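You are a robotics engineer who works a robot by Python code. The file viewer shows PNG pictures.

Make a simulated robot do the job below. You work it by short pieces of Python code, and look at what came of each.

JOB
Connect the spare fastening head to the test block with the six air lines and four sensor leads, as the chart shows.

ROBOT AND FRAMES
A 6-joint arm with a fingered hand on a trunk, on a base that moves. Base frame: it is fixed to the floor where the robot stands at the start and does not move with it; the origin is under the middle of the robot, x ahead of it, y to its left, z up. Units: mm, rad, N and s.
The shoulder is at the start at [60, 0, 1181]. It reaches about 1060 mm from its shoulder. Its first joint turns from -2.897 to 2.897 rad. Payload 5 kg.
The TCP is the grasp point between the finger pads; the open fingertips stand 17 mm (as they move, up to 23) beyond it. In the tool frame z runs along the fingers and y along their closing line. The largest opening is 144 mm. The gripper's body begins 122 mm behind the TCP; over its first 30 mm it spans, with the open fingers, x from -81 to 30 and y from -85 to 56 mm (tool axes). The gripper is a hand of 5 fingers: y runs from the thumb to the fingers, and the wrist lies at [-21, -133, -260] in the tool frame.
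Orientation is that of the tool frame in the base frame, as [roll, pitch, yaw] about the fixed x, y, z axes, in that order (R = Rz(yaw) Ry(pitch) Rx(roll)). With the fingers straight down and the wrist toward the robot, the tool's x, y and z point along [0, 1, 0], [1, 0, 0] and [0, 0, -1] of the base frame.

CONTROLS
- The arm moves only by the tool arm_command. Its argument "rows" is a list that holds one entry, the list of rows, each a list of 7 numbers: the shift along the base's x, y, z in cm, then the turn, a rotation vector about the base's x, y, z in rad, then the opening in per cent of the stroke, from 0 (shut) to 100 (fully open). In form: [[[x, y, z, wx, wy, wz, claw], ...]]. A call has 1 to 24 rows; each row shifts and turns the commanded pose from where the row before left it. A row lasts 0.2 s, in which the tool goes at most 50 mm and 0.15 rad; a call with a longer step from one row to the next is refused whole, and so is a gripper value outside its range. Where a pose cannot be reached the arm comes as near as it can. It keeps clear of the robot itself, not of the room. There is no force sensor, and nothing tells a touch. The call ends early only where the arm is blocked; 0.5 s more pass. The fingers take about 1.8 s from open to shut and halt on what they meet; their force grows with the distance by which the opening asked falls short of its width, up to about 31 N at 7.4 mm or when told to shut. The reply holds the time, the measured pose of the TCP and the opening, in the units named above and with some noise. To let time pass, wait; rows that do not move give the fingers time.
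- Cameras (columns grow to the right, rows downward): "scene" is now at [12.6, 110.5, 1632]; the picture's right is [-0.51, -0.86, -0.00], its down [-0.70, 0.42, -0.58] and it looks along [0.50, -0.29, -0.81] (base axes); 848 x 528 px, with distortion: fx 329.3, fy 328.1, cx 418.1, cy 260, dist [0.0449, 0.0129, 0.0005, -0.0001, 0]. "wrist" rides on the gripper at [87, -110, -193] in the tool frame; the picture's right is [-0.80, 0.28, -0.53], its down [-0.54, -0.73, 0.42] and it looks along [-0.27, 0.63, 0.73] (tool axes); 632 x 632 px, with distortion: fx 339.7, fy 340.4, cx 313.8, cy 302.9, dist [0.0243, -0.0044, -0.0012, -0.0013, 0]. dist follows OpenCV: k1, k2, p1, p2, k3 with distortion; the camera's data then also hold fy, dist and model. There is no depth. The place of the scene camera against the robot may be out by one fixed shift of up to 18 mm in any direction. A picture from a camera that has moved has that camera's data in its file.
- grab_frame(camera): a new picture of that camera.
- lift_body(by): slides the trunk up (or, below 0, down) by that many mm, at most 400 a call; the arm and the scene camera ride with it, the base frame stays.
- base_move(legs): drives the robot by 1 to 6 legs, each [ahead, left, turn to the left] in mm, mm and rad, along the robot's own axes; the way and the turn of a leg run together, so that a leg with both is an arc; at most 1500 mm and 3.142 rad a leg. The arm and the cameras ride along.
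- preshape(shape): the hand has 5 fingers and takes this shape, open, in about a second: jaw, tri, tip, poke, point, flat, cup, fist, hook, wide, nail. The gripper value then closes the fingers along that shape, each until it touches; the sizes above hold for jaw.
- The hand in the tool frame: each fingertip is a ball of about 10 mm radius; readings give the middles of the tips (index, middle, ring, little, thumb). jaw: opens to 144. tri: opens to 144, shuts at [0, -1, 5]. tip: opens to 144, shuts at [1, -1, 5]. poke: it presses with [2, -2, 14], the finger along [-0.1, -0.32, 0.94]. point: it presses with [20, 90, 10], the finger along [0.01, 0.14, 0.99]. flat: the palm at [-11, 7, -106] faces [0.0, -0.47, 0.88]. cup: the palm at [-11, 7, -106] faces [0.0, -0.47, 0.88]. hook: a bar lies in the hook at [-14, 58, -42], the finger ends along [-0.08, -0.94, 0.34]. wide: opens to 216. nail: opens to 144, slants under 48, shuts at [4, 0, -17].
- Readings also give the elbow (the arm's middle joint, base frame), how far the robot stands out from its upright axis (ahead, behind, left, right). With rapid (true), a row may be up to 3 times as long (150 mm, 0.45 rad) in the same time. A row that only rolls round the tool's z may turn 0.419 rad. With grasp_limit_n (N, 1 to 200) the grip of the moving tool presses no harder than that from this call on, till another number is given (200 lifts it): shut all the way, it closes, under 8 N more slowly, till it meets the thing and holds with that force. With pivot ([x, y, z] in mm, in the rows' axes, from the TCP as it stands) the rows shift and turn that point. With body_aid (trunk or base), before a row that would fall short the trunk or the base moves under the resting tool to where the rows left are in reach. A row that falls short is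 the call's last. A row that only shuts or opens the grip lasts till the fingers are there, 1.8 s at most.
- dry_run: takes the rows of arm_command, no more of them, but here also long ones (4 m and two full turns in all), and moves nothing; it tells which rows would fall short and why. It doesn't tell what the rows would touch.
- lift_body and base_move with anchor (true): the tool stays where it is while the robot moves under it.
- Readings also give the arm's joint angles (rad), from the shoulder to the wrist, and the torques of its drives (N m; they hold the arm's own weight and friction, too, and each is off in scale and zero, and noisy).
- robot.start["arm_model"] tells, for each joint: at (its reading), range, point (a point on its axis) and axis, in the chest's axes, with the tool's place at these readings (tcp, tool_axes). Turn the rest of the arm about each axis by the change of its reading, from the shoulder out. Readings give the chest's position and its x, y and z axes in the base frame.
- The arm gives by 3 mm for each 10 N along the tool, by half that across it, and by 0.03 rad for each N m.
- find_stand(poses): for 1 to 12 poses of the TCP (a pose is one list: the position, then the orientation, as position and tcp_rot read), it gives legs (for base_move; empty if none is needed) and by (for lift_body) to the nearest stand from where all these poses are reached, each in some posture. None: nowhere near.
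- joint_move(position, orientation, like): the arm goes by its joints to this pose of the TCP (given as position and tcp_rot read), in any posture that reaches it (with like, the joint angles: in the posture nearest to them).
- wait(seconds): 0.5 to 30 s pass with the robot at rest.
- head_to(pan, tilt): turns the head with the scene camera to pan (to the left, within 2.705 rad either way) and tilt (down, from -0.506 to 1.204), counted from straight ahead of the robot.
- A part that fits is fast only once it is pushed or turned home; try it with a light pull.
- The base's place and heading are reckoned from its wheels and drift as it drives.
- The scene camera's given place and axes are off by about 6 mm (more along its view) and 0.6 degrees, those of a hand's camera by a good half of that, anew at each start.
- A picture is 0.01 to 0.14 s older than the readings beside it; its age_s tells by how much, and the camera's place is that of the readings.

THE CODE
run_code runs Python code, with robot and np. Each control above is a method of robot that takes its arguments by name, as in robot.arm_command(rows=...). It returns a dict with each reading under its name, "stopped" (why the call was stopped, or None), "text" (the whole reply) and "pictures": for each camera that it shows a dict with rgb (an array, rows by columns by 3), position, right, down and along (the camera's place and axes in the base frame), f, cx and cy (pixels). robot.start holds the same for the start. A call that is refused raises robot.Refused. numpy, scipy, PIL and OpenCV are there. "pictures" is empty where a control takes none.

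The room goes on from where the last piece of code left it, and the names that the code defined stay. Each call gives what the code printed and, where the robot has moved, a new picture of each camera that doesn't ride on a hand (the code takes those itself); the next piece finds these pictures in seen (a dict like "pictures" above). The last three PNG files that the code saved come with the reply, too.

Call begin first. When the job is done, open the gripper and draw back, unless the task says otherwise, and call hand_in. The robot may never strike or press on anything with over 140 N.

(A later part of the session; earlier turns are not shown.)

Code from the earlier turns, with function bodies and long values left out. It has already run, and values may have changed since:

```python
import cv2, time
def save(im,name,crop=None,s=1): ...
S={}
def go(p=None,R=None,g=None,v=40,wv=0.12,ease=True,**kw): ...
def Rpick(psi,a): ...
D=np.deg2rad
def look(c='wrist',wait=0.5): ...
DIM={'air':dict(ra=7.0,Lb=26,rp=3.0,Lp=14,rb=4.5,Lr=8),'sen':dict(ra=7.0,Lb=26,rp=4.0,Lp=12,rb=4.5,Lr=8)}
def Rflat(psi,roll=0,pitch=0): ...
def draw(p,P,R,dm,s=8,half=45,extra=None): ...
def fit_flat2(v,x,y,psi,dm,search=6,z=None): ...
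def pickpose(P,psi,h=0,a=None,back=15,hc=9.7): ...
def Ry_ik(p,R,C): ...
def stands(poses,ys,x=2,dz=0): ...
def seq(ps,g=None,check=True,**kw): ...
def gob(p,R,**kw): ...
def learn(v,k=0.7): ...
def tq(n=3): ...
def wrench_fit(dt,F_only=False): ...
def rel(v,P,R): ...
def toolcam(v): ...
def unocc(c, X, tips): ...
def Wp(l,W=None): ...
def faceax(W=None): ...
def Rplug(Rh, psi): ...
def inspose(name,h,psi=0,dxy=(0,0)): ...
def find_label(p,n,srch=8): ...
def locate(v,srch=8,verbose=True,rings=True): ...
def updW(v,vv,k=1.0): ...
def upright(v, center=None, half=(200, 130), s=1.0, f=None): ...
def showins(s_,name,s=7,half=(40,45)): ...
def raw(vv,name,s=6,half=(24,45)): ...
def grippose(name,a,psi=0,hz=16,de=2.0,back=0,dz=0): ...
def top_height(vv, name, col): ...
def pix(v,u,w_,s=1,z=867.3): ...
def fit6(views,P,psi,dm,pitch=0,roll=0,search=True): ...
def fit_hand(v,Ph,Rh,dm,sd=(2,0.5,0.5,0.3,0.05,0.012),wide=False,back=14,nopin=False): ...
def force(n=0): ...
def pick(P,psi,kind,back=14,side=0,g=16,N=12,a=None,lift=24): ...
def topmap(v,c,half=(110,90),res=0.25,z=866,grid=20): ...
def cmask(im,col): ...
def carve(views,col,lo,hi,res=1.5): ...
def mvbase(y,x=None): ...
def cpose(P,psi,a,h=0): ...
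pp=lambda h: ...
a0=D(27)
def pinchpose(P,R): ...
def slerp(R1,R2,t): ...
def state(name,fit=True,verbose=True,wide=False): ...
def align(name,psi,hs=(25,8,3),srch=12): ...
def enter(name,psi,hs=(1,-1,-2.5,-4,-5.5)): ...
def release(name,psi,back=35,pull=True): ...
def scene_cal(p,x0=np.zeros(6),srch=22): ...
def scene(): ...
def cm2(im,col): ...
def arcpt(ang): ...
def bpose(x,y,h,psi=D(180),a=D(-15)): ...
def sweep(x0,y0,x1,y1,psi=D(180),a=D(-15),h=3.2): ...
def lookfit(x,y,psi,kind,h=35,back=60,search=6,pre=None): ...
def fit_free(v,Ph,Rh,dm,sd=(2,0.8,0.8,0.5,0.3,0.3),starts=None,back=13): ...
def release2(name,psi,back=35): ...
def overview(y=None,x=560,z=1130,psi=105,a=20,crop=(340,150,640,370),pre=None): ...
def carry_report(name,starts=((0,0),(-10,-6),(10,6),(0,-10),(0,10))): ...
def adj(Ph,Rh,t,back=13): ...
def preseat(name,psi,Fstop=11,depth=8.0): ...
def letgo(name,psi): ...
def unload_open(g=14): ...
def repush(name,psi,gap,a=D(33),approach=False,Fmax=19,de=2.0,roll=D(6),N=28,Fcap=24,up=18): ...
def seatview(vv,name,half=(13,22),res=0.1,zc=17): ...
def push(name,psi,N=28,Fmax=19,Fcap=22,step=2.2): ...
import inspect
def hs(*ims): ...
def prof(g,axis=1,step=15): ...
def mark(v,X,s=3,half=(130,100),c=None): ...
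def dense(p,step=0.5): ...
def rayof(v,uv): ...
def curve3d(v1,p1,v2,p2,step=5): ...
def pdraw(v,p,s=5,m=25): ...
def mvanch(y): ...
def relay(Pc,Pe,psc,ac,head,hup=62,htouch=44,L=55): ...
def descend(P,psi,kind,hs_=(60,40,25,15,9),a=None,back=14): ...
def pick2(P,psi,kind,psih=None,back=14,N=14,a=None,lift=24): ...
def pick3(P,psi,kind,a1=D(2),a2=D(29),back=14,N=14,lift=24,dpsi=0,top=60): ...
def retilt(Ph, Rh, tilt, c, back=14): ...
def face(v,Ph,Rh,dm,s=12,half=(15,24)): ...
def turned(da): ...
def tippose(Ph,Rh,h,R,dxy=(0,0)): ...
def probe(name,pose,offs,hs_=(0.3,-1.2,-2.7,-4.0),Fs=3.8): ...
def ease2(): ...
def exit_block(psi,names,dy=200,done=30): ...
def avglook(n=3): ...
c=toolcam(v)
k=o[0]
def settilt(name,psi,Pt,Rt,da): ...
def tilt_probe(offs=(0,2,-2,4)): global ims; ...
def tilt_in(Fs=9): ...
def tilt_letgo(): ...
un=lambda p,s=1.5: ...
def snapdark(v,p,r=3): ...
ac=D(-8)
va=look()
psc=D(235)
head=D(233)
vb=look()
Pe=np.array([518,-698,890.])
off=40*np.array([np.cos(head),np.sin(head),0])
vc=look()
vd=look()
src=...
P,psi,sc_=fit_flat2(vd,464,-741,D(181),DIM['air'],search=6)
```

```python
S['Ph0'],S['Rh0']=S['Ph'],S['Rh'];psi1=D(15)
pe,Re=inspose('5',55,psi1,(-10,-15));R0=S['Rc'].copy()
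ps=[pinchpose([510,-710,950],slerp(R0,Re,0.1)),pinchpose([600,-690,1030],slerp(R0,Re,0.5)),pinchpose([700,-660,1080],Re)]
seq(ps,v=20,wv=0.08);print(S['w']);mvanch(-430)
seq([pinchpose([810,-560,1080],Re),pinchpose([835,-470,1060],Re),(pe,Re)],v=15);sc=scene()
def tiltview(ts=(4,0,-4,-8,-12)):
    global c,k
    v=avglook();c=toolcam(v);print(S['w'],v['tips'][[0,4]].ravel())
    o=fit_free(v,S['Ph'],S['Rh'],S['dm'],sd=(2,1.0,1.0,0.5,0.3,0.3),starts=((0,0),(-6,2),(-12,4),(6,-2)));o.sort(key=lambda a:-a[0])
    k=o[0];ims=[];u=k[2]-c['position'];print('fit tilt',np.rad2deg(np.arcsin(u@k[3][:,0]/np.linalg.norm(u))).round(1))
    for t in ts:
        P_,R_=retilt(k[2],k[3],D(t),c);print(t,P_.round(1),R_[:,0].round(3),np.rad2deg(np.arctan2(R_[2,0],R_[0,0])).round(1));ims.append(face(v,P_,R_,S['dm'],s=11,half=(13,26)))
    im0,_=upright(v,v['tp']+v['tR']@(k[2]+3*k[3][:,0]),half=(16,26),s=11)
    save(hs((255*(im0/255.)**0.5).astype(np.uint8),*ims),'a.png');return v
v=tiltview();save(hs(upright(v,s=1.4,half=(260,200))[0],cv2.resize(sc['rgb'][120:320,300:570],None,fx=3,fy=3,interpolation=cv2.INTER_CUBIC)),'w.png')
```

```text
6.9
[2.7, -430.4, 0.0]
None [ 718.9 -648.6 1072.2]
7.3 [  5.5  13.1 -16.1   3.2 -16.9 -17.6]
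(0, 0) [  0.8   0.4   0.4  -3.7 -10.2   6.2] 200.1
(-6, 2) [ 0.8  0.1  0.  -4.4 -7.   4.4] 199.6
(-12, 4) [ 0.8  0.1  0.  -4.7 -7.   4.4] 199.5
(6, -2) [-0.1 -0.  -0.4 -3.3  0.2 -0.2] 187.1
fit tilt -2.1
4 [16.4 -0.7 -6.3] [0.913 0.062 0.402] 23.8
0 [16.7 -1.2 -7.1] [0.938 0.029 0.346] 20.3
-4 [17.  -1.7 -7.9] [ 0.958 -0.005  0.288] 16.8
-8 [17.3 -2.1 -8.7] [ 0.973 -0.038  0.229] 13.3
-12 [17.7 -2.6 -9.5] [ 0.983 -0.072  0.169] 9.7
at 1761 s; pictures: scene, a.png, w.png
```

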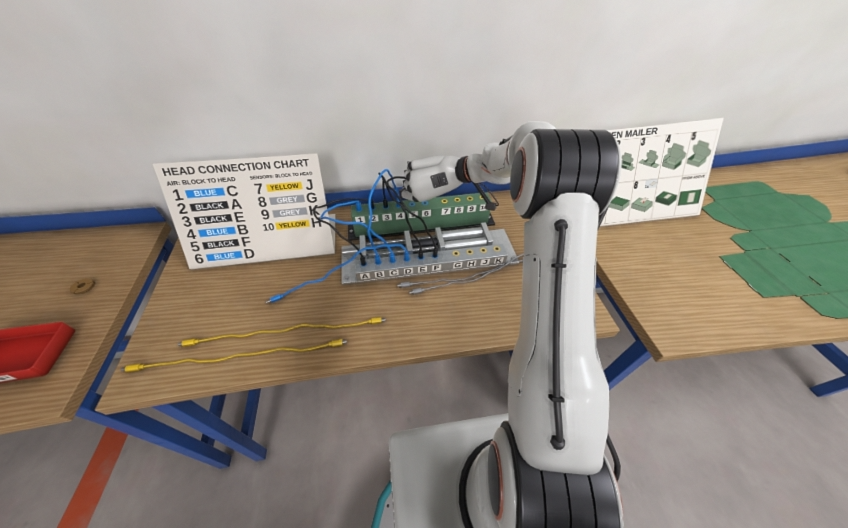

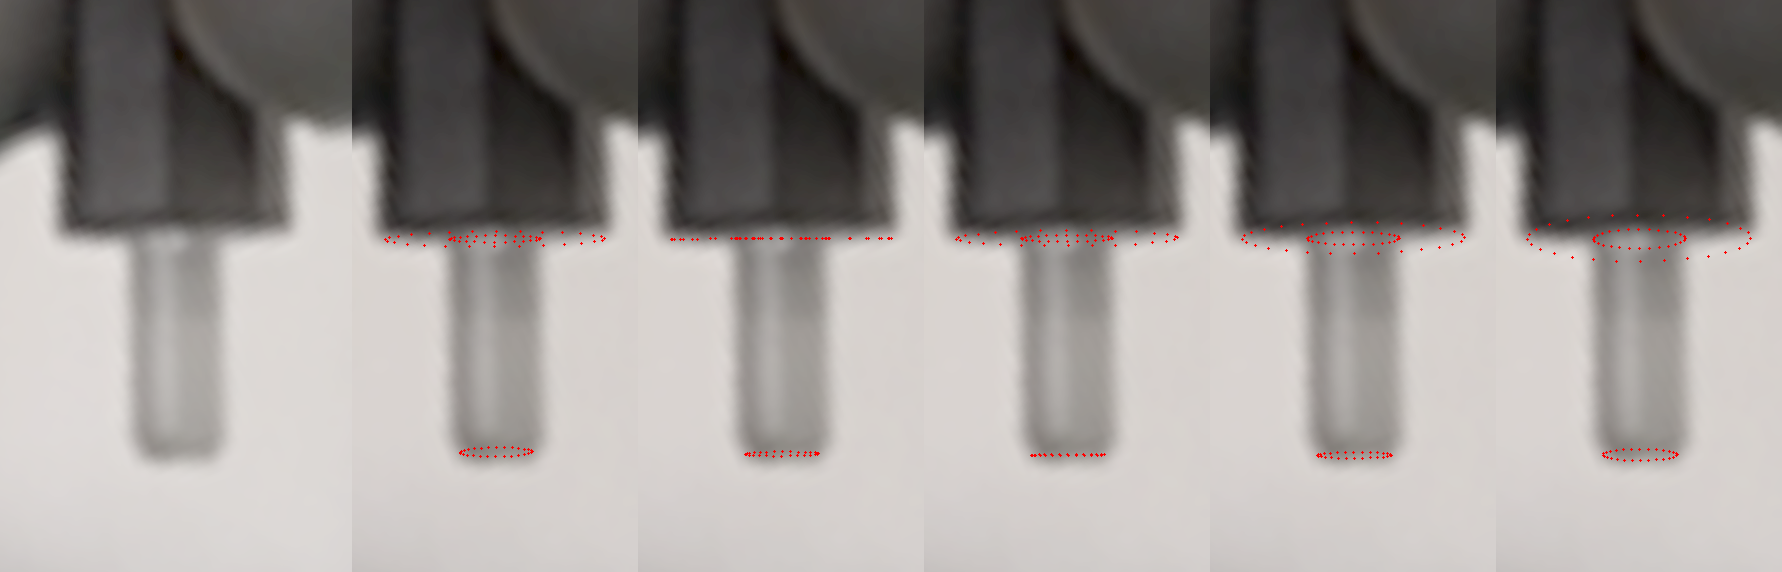

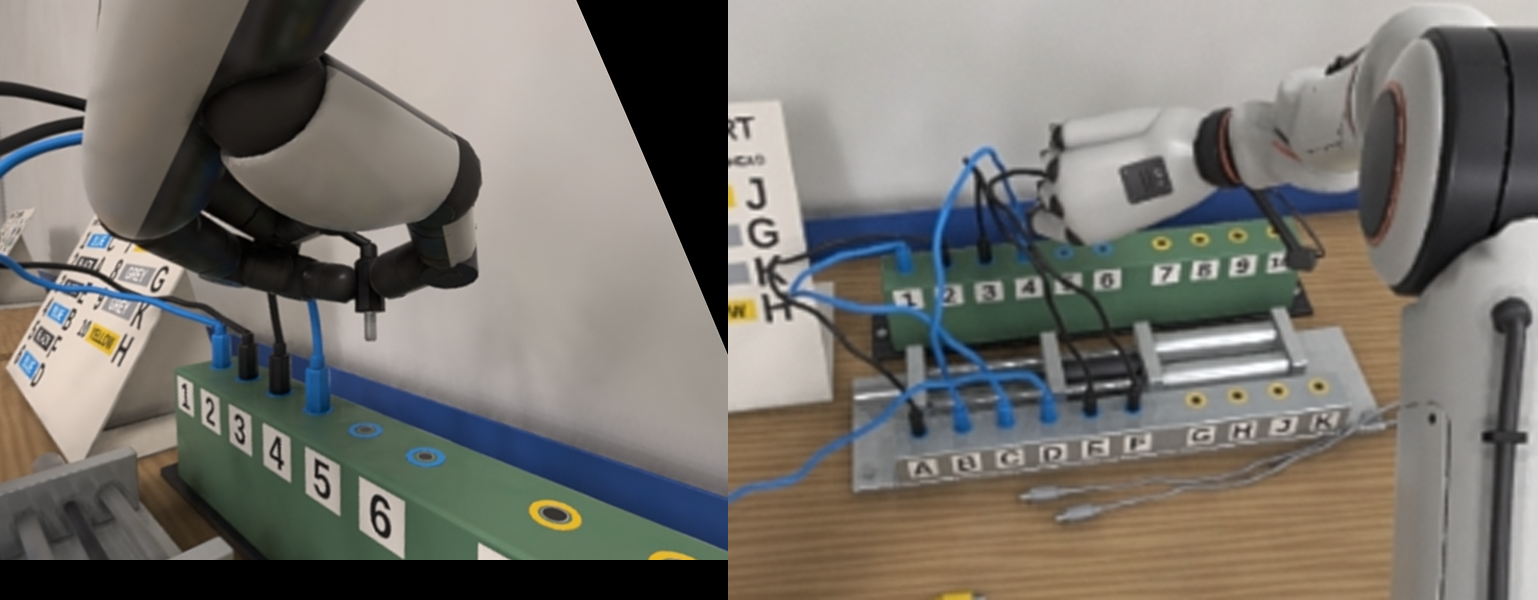

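```python
def reloc(srch=16):
    v=look();vv=locate(v,srch);updW(v,vv);vv=locate(v,4,False);learn(vv,1);return vv
Pt,Rt=retilt(k[2],k[3],D(-2.5),c);reloc();S['t0']=None
settilt('5',psi1,Pt,Rt,D(3));gob(*S['tl']['tp'](0,30),v=10,wv=0.06)
ims=tilt_probe()
if S['tl']['d'] is not None: ims+=tilt_in()
save(hs(*ims[-9:]),'a.png')
```

```text
loc 3 4 5 r5 6 r6 r7 [ 1.397 -0.074 -0.254  0.274  1.019 -3.761] res 0.38
tip [ 0.1 -0.1 14.6] tilt [-2.4 -0.7] F [0. 0. 0.] w 7.1
tip [-0.1  0.6  4.1] tilt [-3.  -0.7] F [0. 0. 0.] w 7.1
tip [ 0.5 -0.4  2.5] tilt [-3.1 -0.7] F [0. 0. 0.] w 7.1
[ 679.447 -534.381  977.663]
[0. 0.] 0.3 tip [0.2 0.4 0.1] tilt [-3.  -0.7] F [ 0.   0.1 -0. ] w 7.1
[0. 0.] -1.2 tip [ 0.1 -0.1 -0.8] tilt [-3.  -0.7] F [0.4 0.6 1.2] w 7.0
[0. 0.] -2.7 tip [-1.  -0.1 -2.7] tilt [-3.1 -0.6] F [-0.4  0.3  0.8] w 6.2
[0. 0.] -4.0 tip [-1.3 -0.4 -3.5] tilt [-3.  -0.6] F [-0.6  1.7  2.1] w 4.2
3 -4.5 tip [-0.8 -0.3 -3.7] tilt [-0.   0.2] F [0.3 1.9 2.9] w 4.2
-6.2 [0. 0.] tip [-0.6 -0.  -4.7] tilt [-0.1  0.1] F [0.4 1.8 4. ] w 4.2
-7.9 [0. 0.] tip [-0.7 -0.4 -7.3] tilt [-0.2  0.2] F [0.3 2.2 3. ] w 4.2
-9.6 [0. 0.] tip [-0.9 -0.7 -7.9] tilt [-0.1  0.2] F [-0.   2.8  5.2] w 4.2
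-11.3 [0. 0.] tip [-0.6 -0.7 -8.9] tilt [ 0.2 -0.3] F [-0.6  3.5  6.6] w 4.3
-13.0 [0. 0.] tip [-0.6 -0.8 -9.7] tilt [ 0.3 -0.3] F [-0.8  3.   7.8] w 4.3
-14.7 [0. 0.] tip [ -0.4  -0.8 -10.2] tilt [ 0.3 -0.3] F [-1.1  4.2 10.5] w 4.4
at 1780 s; pictures: scene, a.png
```

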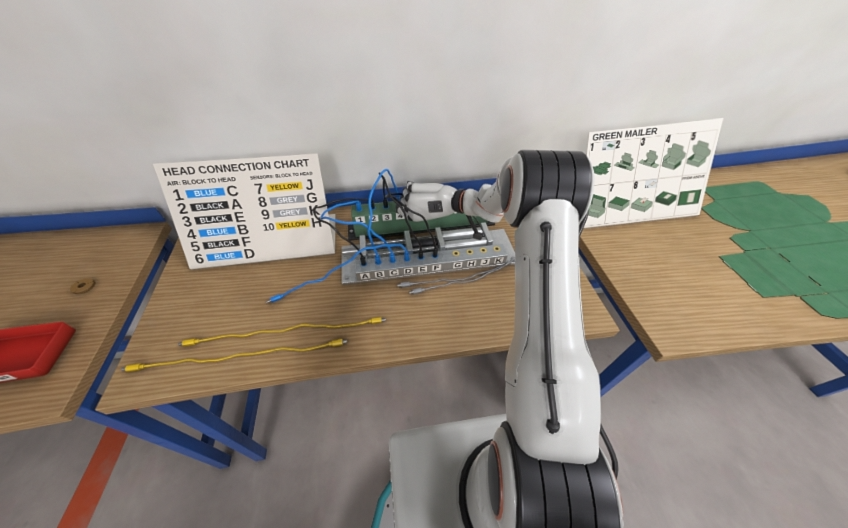

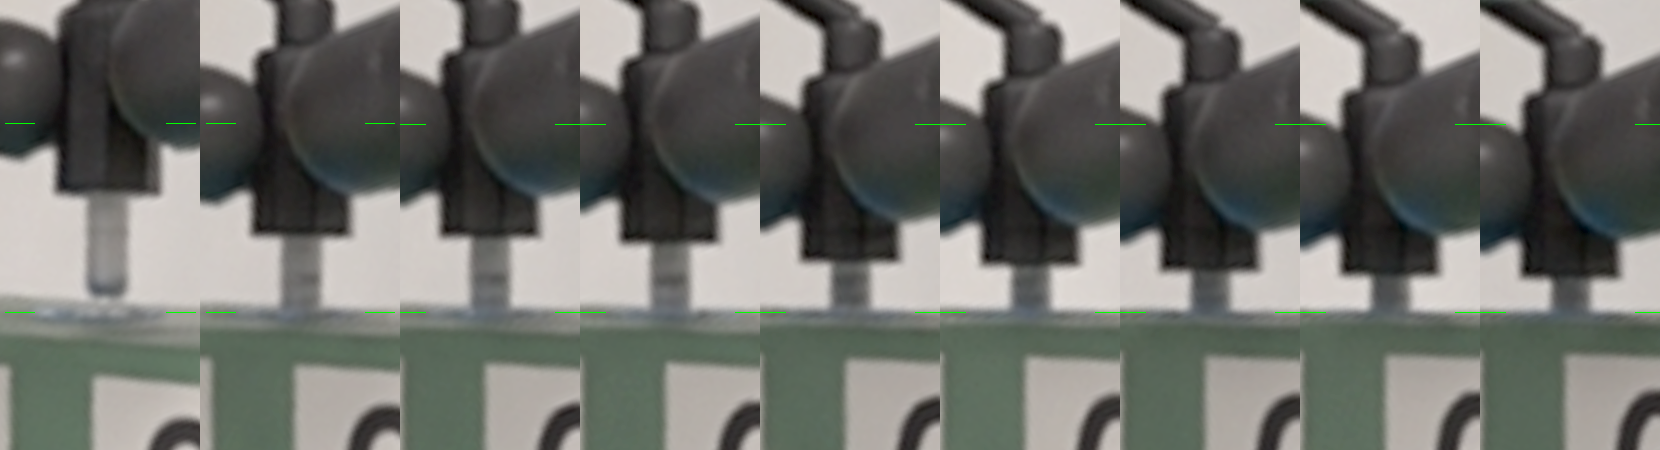

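```python
tilt_letgo();ims=repush('5',psi1,5.2)
save(hs(*ims[:10]),'a.png')
```

```text
-2.2 [0. 0.] [-0.4 -0.5 -0.7] [-1.  -0.2  4.3] 4.1 0.0
-4.4 [0.3 0.4] [-0.6 -0.3 -1.1] [-1.7 -1.3  8.4] 4.1 0.2
-6.6 [0.7 0.6] [-0.2 -0.1 -1.4] [-4.1 -1.3 11.1] 4.1 0.2
-8.8 [0.7 0.6] [-0.5 -0.  -1.9] [-3.2 -1.3 14. ] 4.1 -1.6
-11.0 [1.  0.6] [-0.2  0.  -2.3] [-5.9 -1.4 17.1] 4.7 -1.6
-13.2 [1.  0.6] [-0.2 -0.2 -3.3] [-6.2  1.1 19.1] 4.8 -1.6
-15.4 [1.  0.6] [-0.5 -0.2 -7.3] [-6.2 -0.3 16.1] 5.1 -1.6
-17.6 [1.4 0.6] [-0.5 -0.3 -7.4] [-6.2  1.2 19.9] 5.2 -2.1
at 1796 s; pictures: scene, a.png
```

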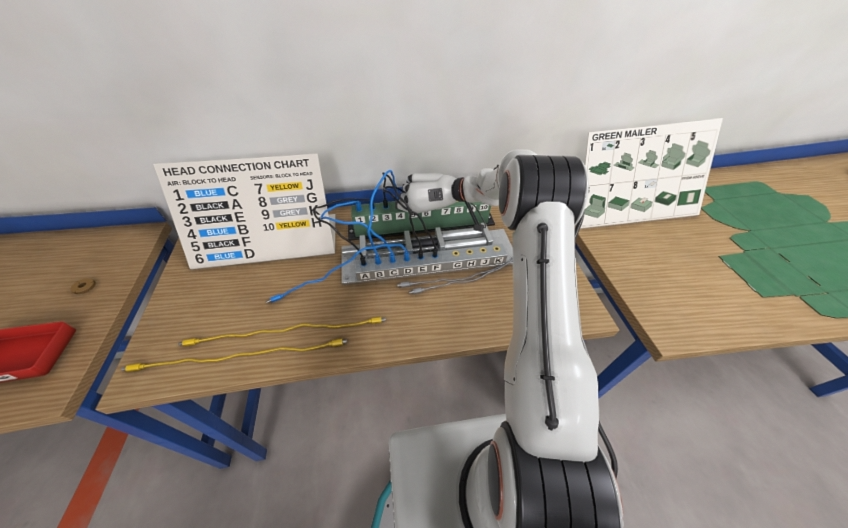

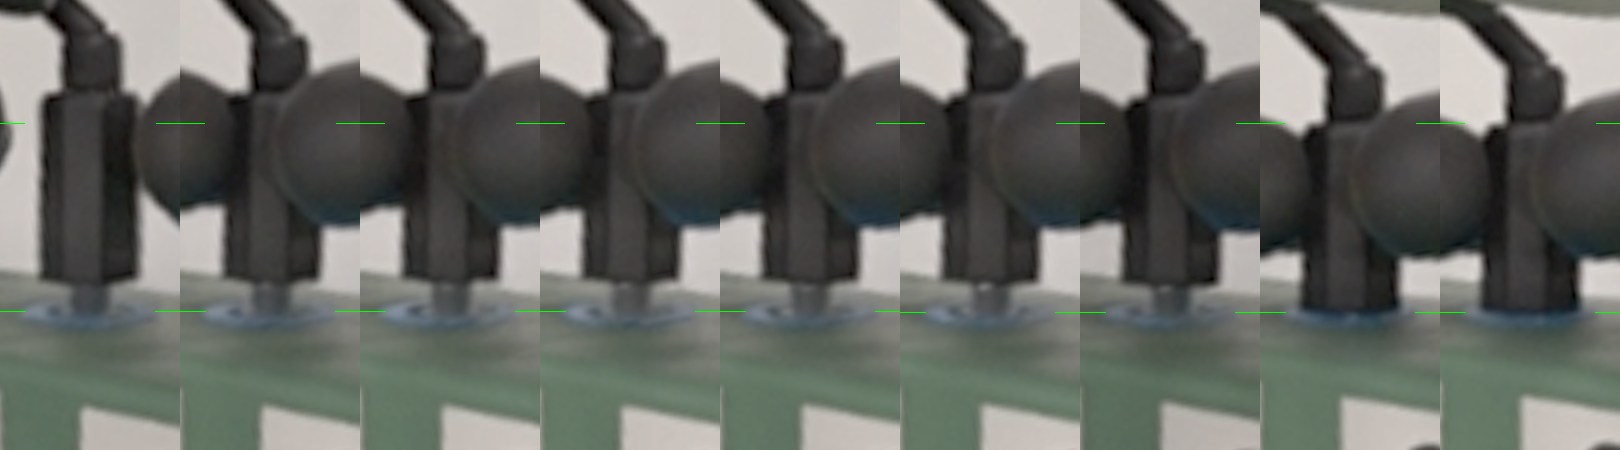

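```python
ease2();ims=release2('5',psi1,back=30)
v,sc=exit_block(psi1,'345')
save(hs(ims[0],cv2.resize(sc['rgb'][130:380,240:560],None,fx=4,fy=4,interpolation=cv2.INTER_CUBIC)),'a.png')
print(pix(sc,268,302))
Pb=np.array([590,20,867.3]);stands([pickpose(Pb,D(110),0),pickpose(Pb,D(110),0,a=D(12)),pickpose(Pb,D(110),100,a=D(12))],[-100,0,100,200,300])
```

```text
unload -10.7 7.8; unload -7.8 4.6; unload -5.8 1.9; unload -4.6 -2.5;
[592.841  62.409 867.3  ]
-100 [(0.53, 75), (0.43, 48), (0.41, 48)] [ 0.026  0.328  0.     2.155 -1.671 -0.457  1.729]
0 [(0.61, 87), (0.48, 58), (0.46, 66)] [ 0.251  0.356  0.     2.111 -1.758 -0.618  1.719]
100 [(0.76, 99), (0.59, 72), (0.57, 84)] [ 0.454  0.429  0.     1.996 -1.85  -0.777  1.738]
200 [(0.97, 102), (0.77, 85), (0.75, 98)] [ 0.623  0.538  0.     1.817 -1.928 -0.937  1.784]
300 [(0.98, 90), (0.94, 93), (0.88, 100)] [ 0.76   0.683  0.     1.569 -1.983 -1.108  1.861]
at 1813 s; pictures: scene, w.png, a.png
```

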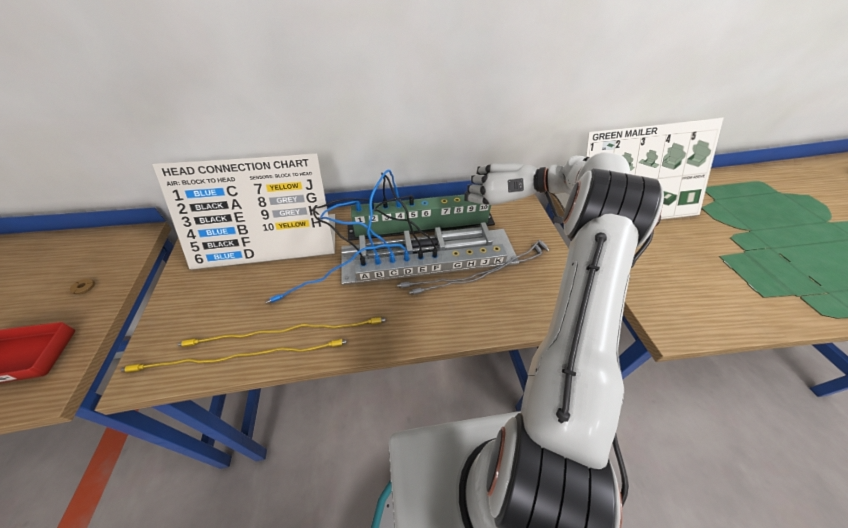

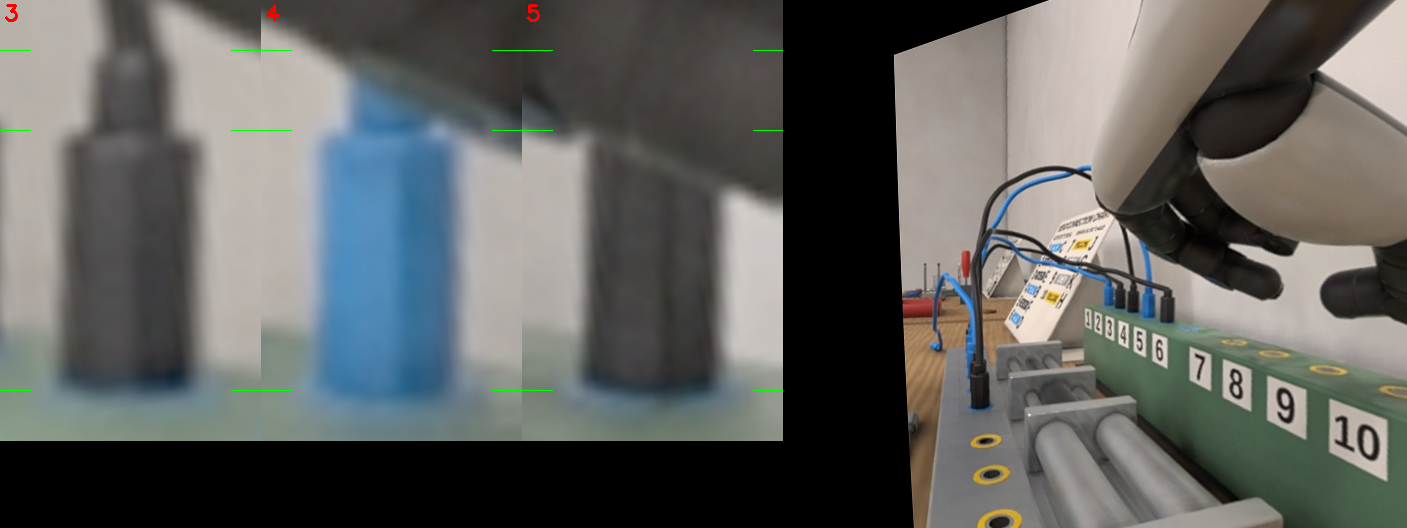

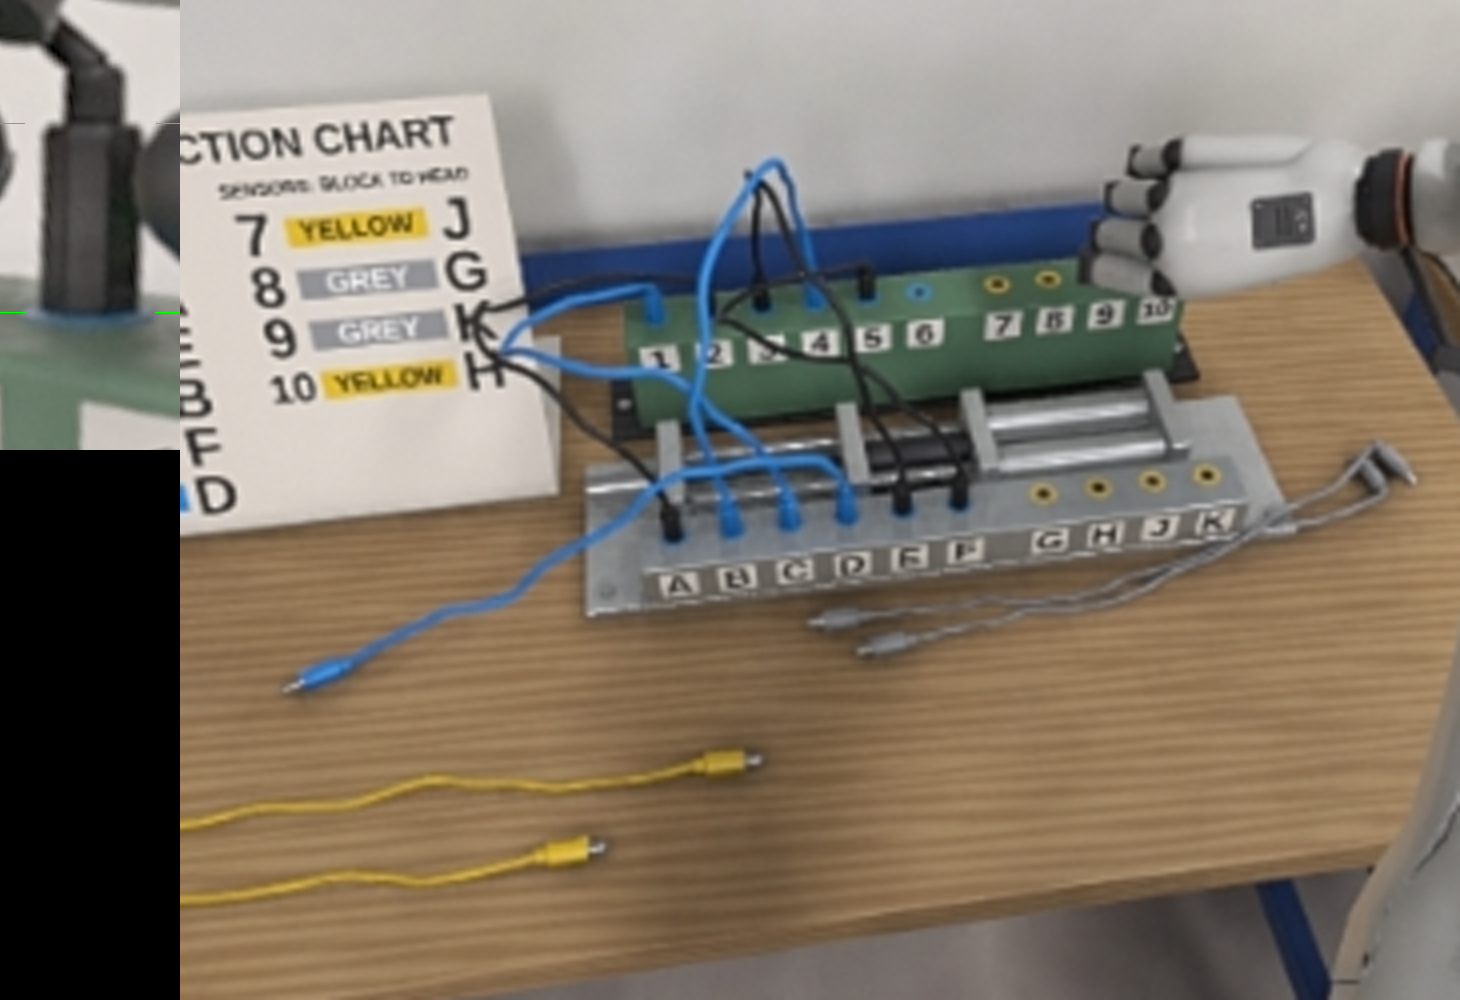

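```python
seq([(S['pc']+[-30,-50,110],S['Rc']),pinchpose([560,-640,1150],Rpick(D(170),D(-20))),pinchpose([500,-560,1150],Rpick(D(140),D(10)))],v=30)
mvbase(50)
Pb=np.array([598,52,867.3]);psi=D(105)
seq([pickpose(Pb,psi,140,back=50,a=D(15)),pickpose(Pb,psi,105,back=50,a=D(15))],v=25);v=look();learn(v,1)
P,psi,sc_=fit_flat2(v,598,52,psi,DIM['air'],search=12);print(P,np.rad2deg(psi),sc_)
save(hs(v['rgb'],draw(v,P,Rflat(psi),DIM['air'],s=7,half=40)),'w.png')
```

```text
[-2.6, 62.3, 0.006]
[598.007  62.459 867.3  ] 110.74309486748645 133.80670122524967
at 1827 s; pictures: scene, w.png
```

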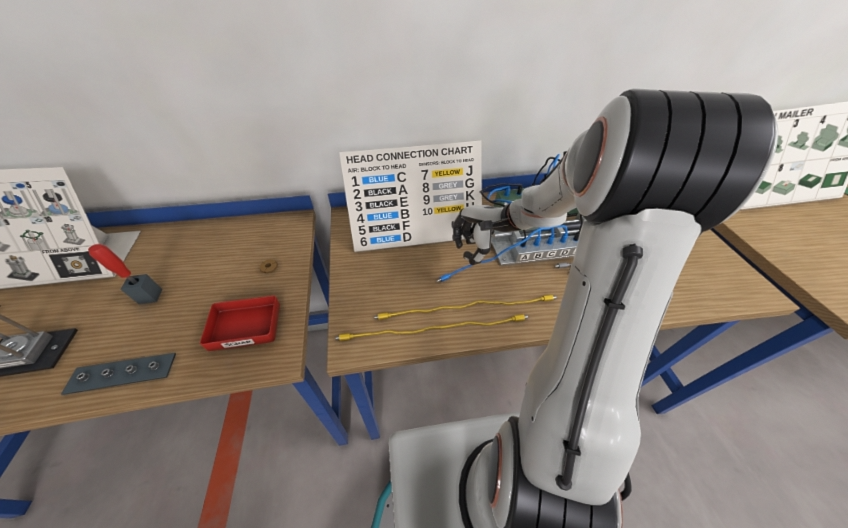

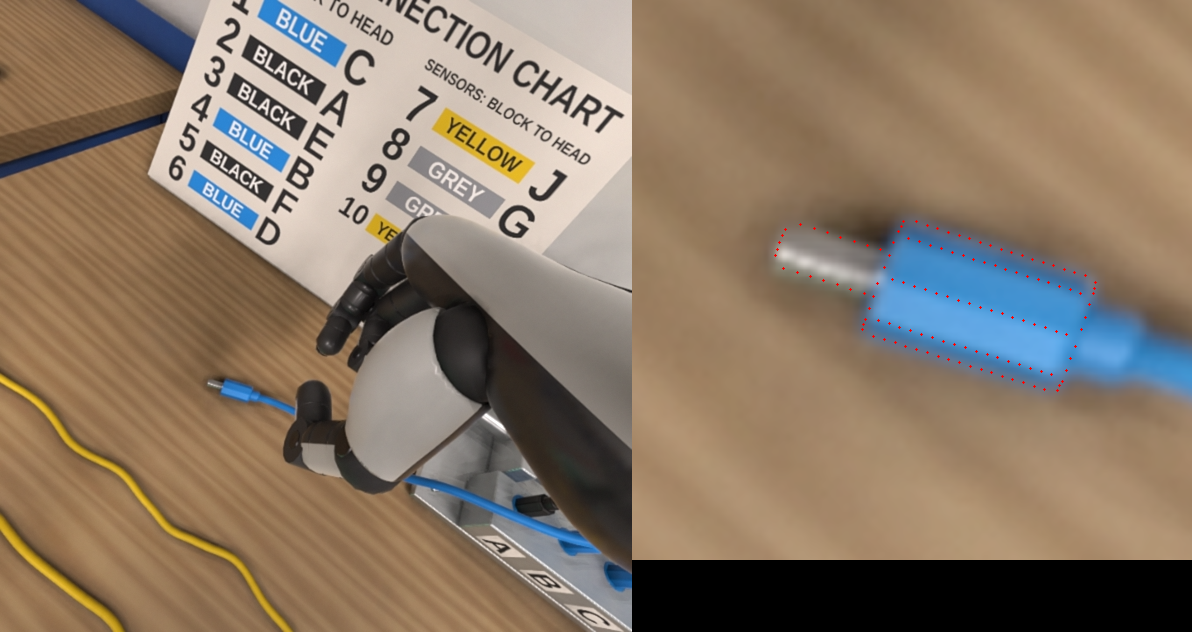

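```python
print(pick3(P,psi,'air',a1=D(20),a2=D(30),N=16))
```

```text
h 8 [-0.1  2.  -1. ] [ 0.2  0.4 -0.6] [597.8  64.1 867.3] 111.9 115
 h 4 [ 0.2 -0.2 -0.3] [ 0.1 -0.7  0.6] [597.8  62.9 867.3] 111.0 123
 h 2 [ 0.9  0.5 -0.7] [ 0.3 -0.2 -0.2] [598.1  63.4 867.3] 111.5 129
 h 0.7 [-0.   1.2 -0.2] [-0.9 -0.2  2.7] [597.5  64.2 867.3] 110.8 127
 shut 9.7 [  4.3  13.8 -16.9] [  2.8 -16.9 -18.1] [-0.4  0.3  1.6]
  a 23 9.7 [-0.6  1.2  0.2] [-0.  -0.1 -0.3]
  a 27 9.8 [-0.3  0.4  0.1] [ 0.3 -0.6 -0.6]
  a 30 9.8 [ 1.   0.4 -0.4] [ 0.4  0.  -0.3]
 flat [598.92   63.372 867.3  ] 110.51774315239186 109.9285043568327
 table fit [-0.016  0.068  0.091 -0.607 -0.314  0.135] 143 [14.329 -0.824 -6.214] [ 0.87  -0.004  0.493]
 lifted 8.6 [  4.5  13.2 -15.6] [  2.8 -16.9 -18.1] [ 1.089  0.052 -0.122 -3.272 -4.63  -0.51 ] 108
True
at 1845 s; pictures: scene, a.png
```

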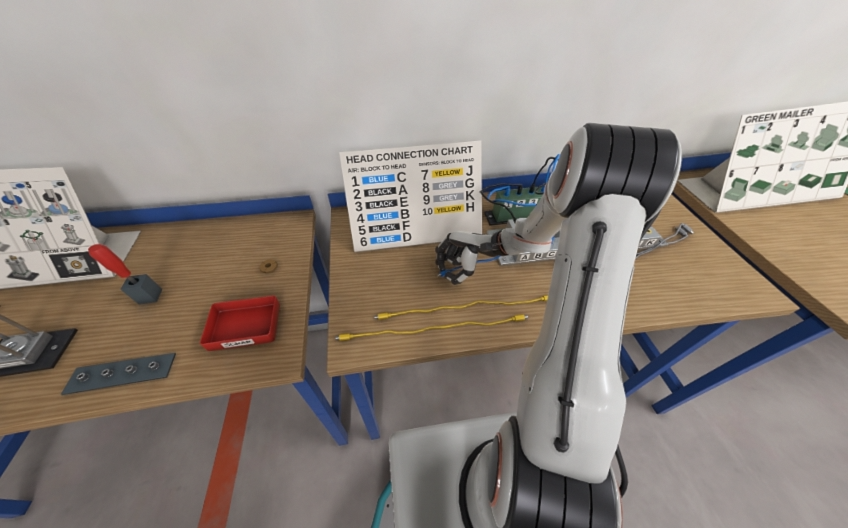

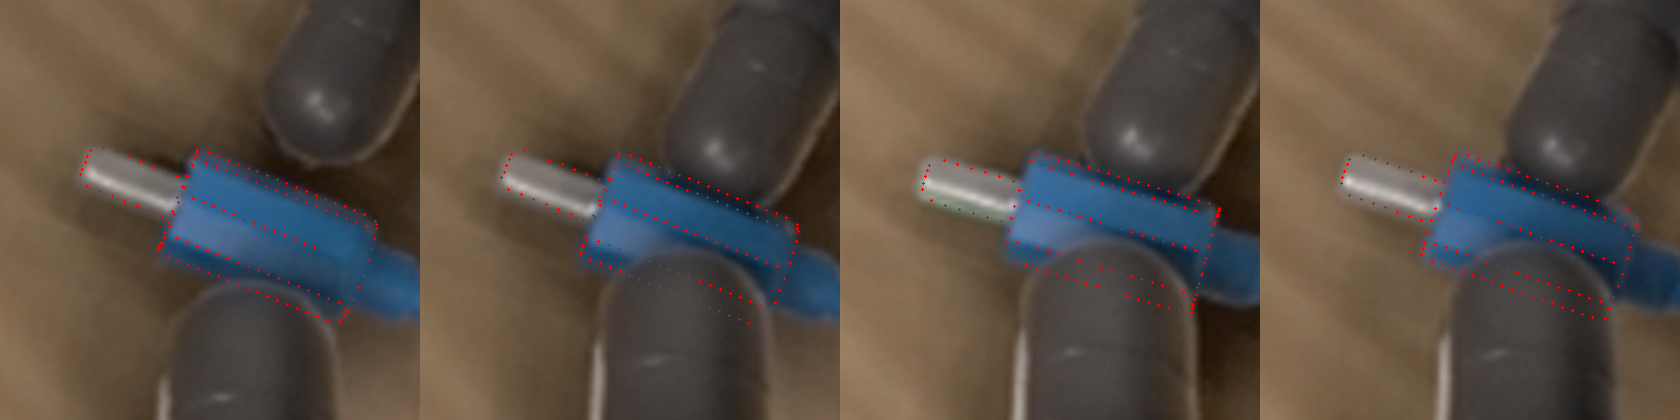

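```python
S['Ph0'],S['Rh0']=S['Ph'],S['Rh'];psi1=D(15)
seq([pinchpose([565,10,950],Rpick(D(120),a0)),pinchpose([490,-90,1010],Rpick(D(145),D(20)))],v=18,wv=0.07);print(S['w'])
mvanch(-150)
seq([pinchpose([420,-220,1030],Rpick(D(170),D(15))),pinchpose([400,-340,1040],Rpick(D(190),D(10)))],v=18,wv=0.07);print(S['w']);sc1=scene()
mvanch(-450)
pe,Re=inspose('6',55,psi1,(-10,-15));R1=Rpick(D(200),D(0))
seq([pinchpose([450,-480,1060],R1),pinchpose([540,-520,1120],slerp(R1,Re,0.6))],v=18,wv=0.07);print(S['w']);sc=scene();v=look()
save(hs(v['rgb'],cv2.resize(sc['rgb'][120:340,280:580],None,fx=3,fy=3,interpolation=cv2.INTER_CUBIC)),'w.png')
```

```text
6.9
[1.3, -155.2, -0.006]
None [486.8 -89.6 991.6]
5.0
[1.4, -461.3, 0.001]
None [ 397.7 -350.  1023.4]
5.0
at 1871 s; pictures: scene, w.png
```

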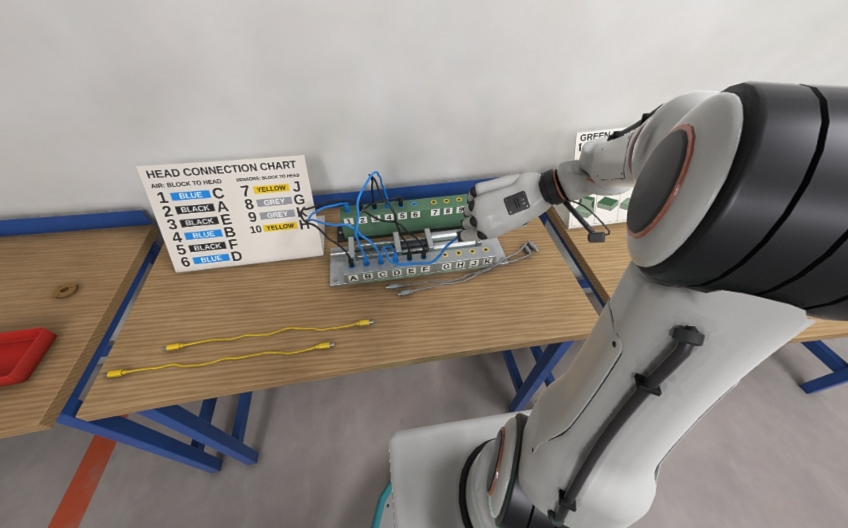

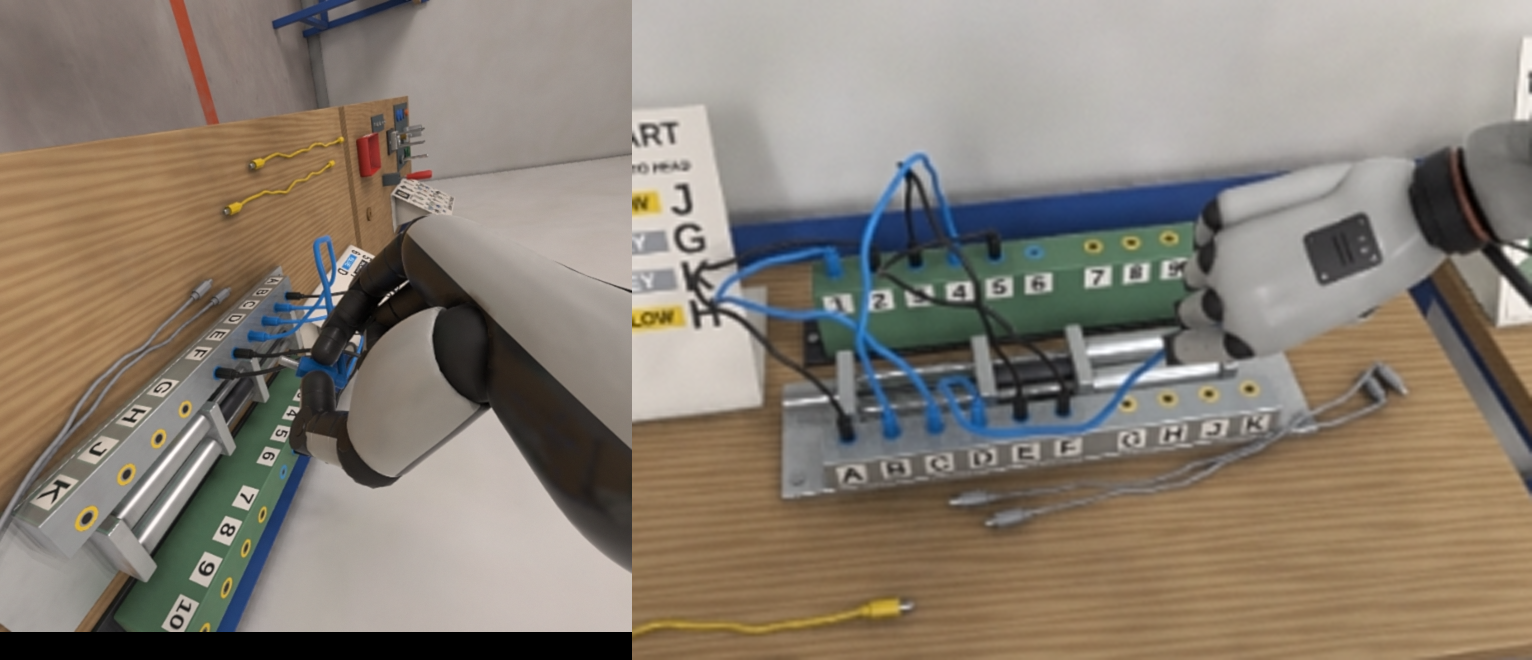

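```python
ims=[];ws=[]
for p in [pinchpose([610,-480,1235],Re),pinchpose([790,-470,1215],Re),pinchpose([838,-470,1120],Re)]:
    seq([p],v=15,wv=0.07);v=look();ims.append(cv2.resize(scene()['rgb'][110:300,300:510],None,fx=3,fy=3,interpolation=cv2.INTER_CUBIC));ws.append(v['rgb']);print(S['w'])
save(hs(*ims),'b.png');save(hs(*ws),'w.png')
```

```text
5.0
5.0
5.0
at 1882 s; pictures: scene, b.png, w.png
```

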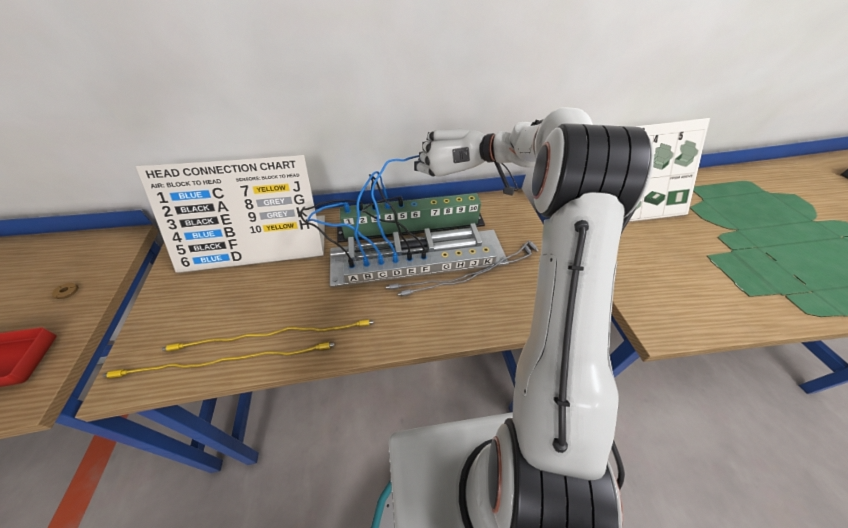

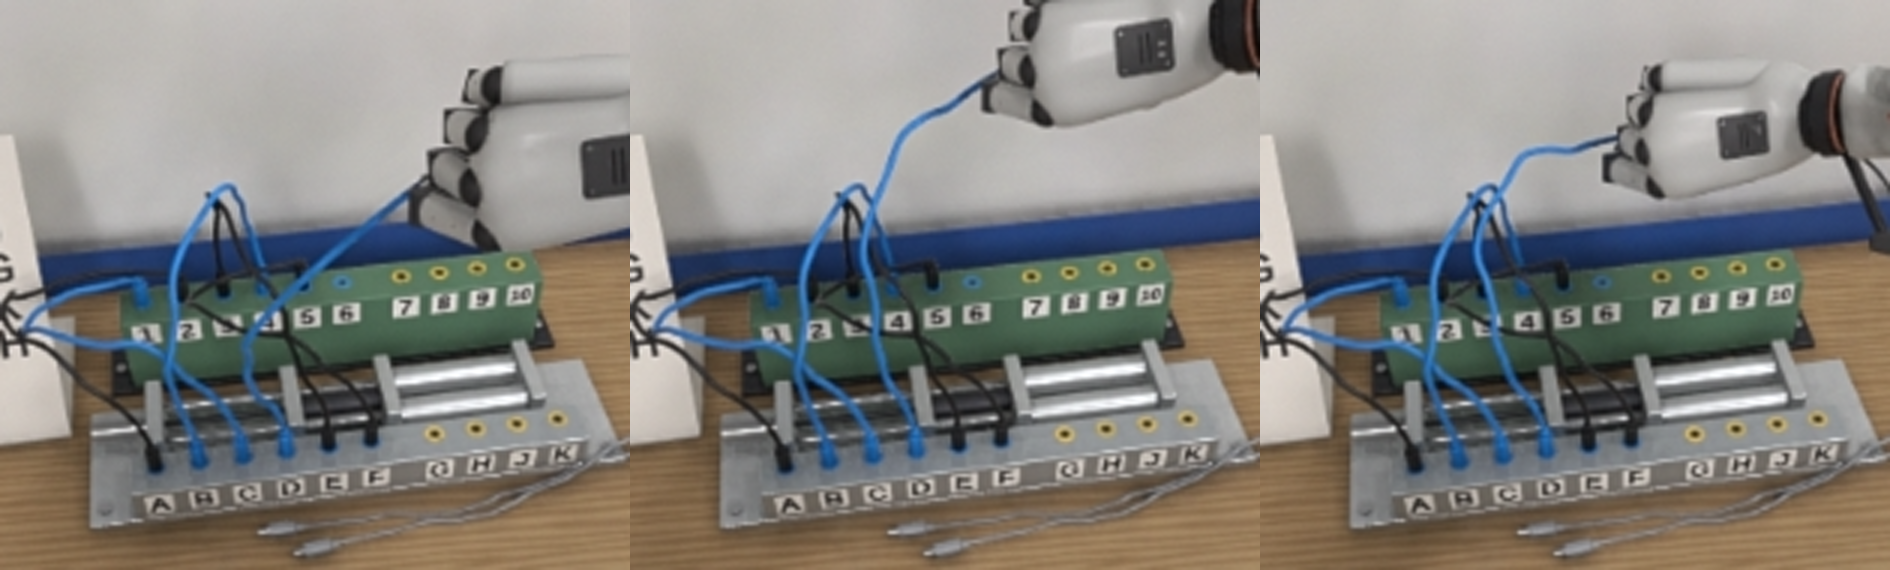

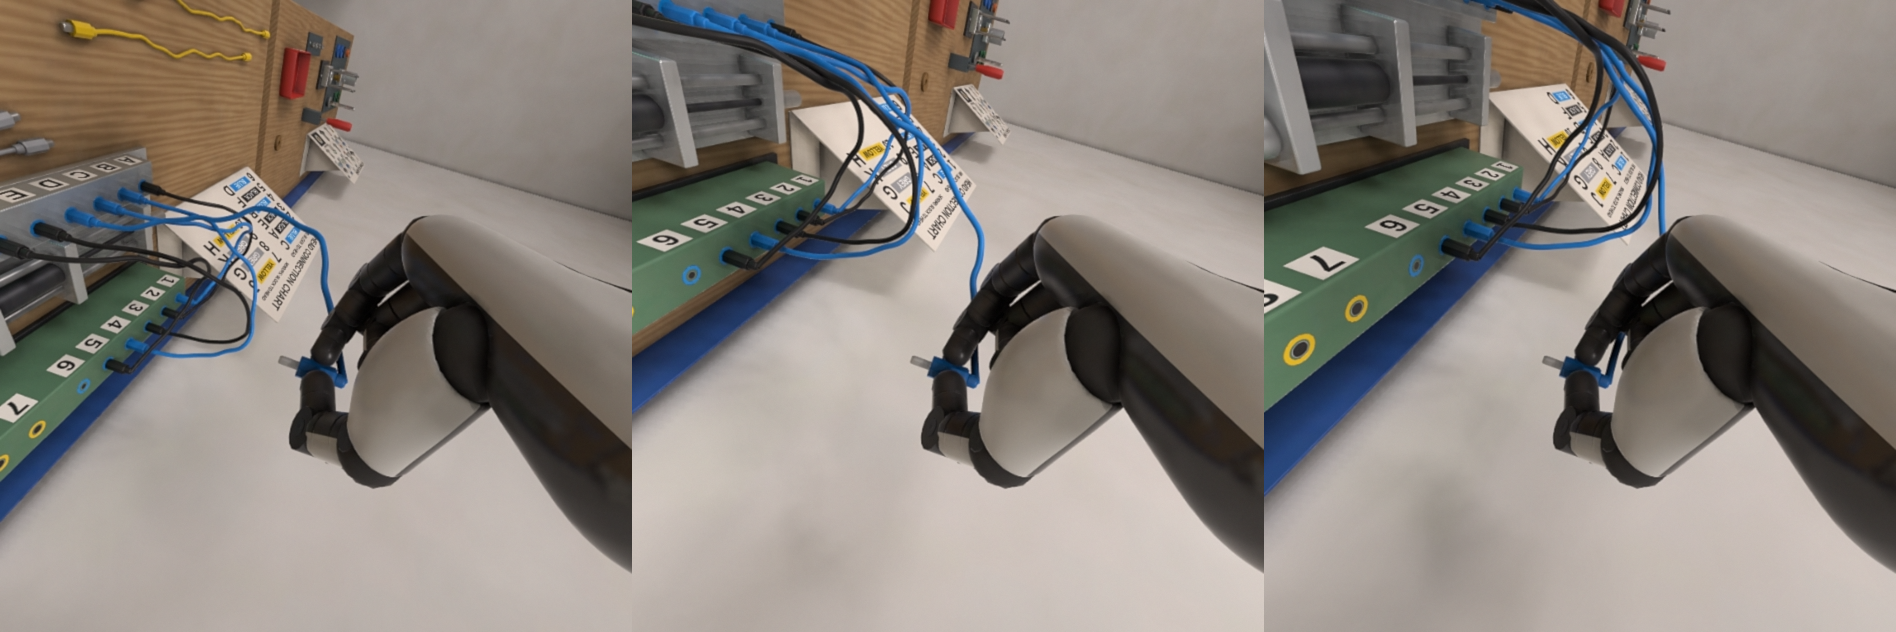

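```python
seq([(pe,Re)],v=10);sc=scene()
v=tiltview();save(hs(upright(v,s=1.4,half=(260,200))[0],cv2.resize(sc['rgb'][120:320,300:570],None,fx=3,fy=3,interpolation=cv2.INTER_CUBIC)),'w.png')
```

```text
5.0 [  4.5  11.7 -16.2   2.8 -16.2 -17.5]
(0, 0) [-0.1  1.6 -1.1 17.2 -2.8 -0.3] 187.9
(-6, 2) [-0.1  1.6 -1.1 17.  -2.9 -0.3] 187.9
(-12, 4) [-0.1  1.6 -1.1 17.2 -2.9 -0.3] 187.9
(6, -2) [-0.1  1.7 -0.9 17.  -2.8 -0.3] 187.9
fit tilt 0.8
4 [15.2 -1.9 -5.5] [0.906 0.034 0.421] 24.9
0 [15.5 -2.3 -6.3] [0.931 0.001 0.365] 21.4
-4 [15.8 -2.8 -7.1] [ 0.951 -0.033  0.307] 17.9
-8 [16.1 -3.3 -7.9] [ 0.967 -0.066  0.247] 14.3
-12 [16.4 -3.7 -8.7] [ 0.978 -0.098  0.186] 10.8
at 1887 s; pictures: scene, a.png, w.png
```

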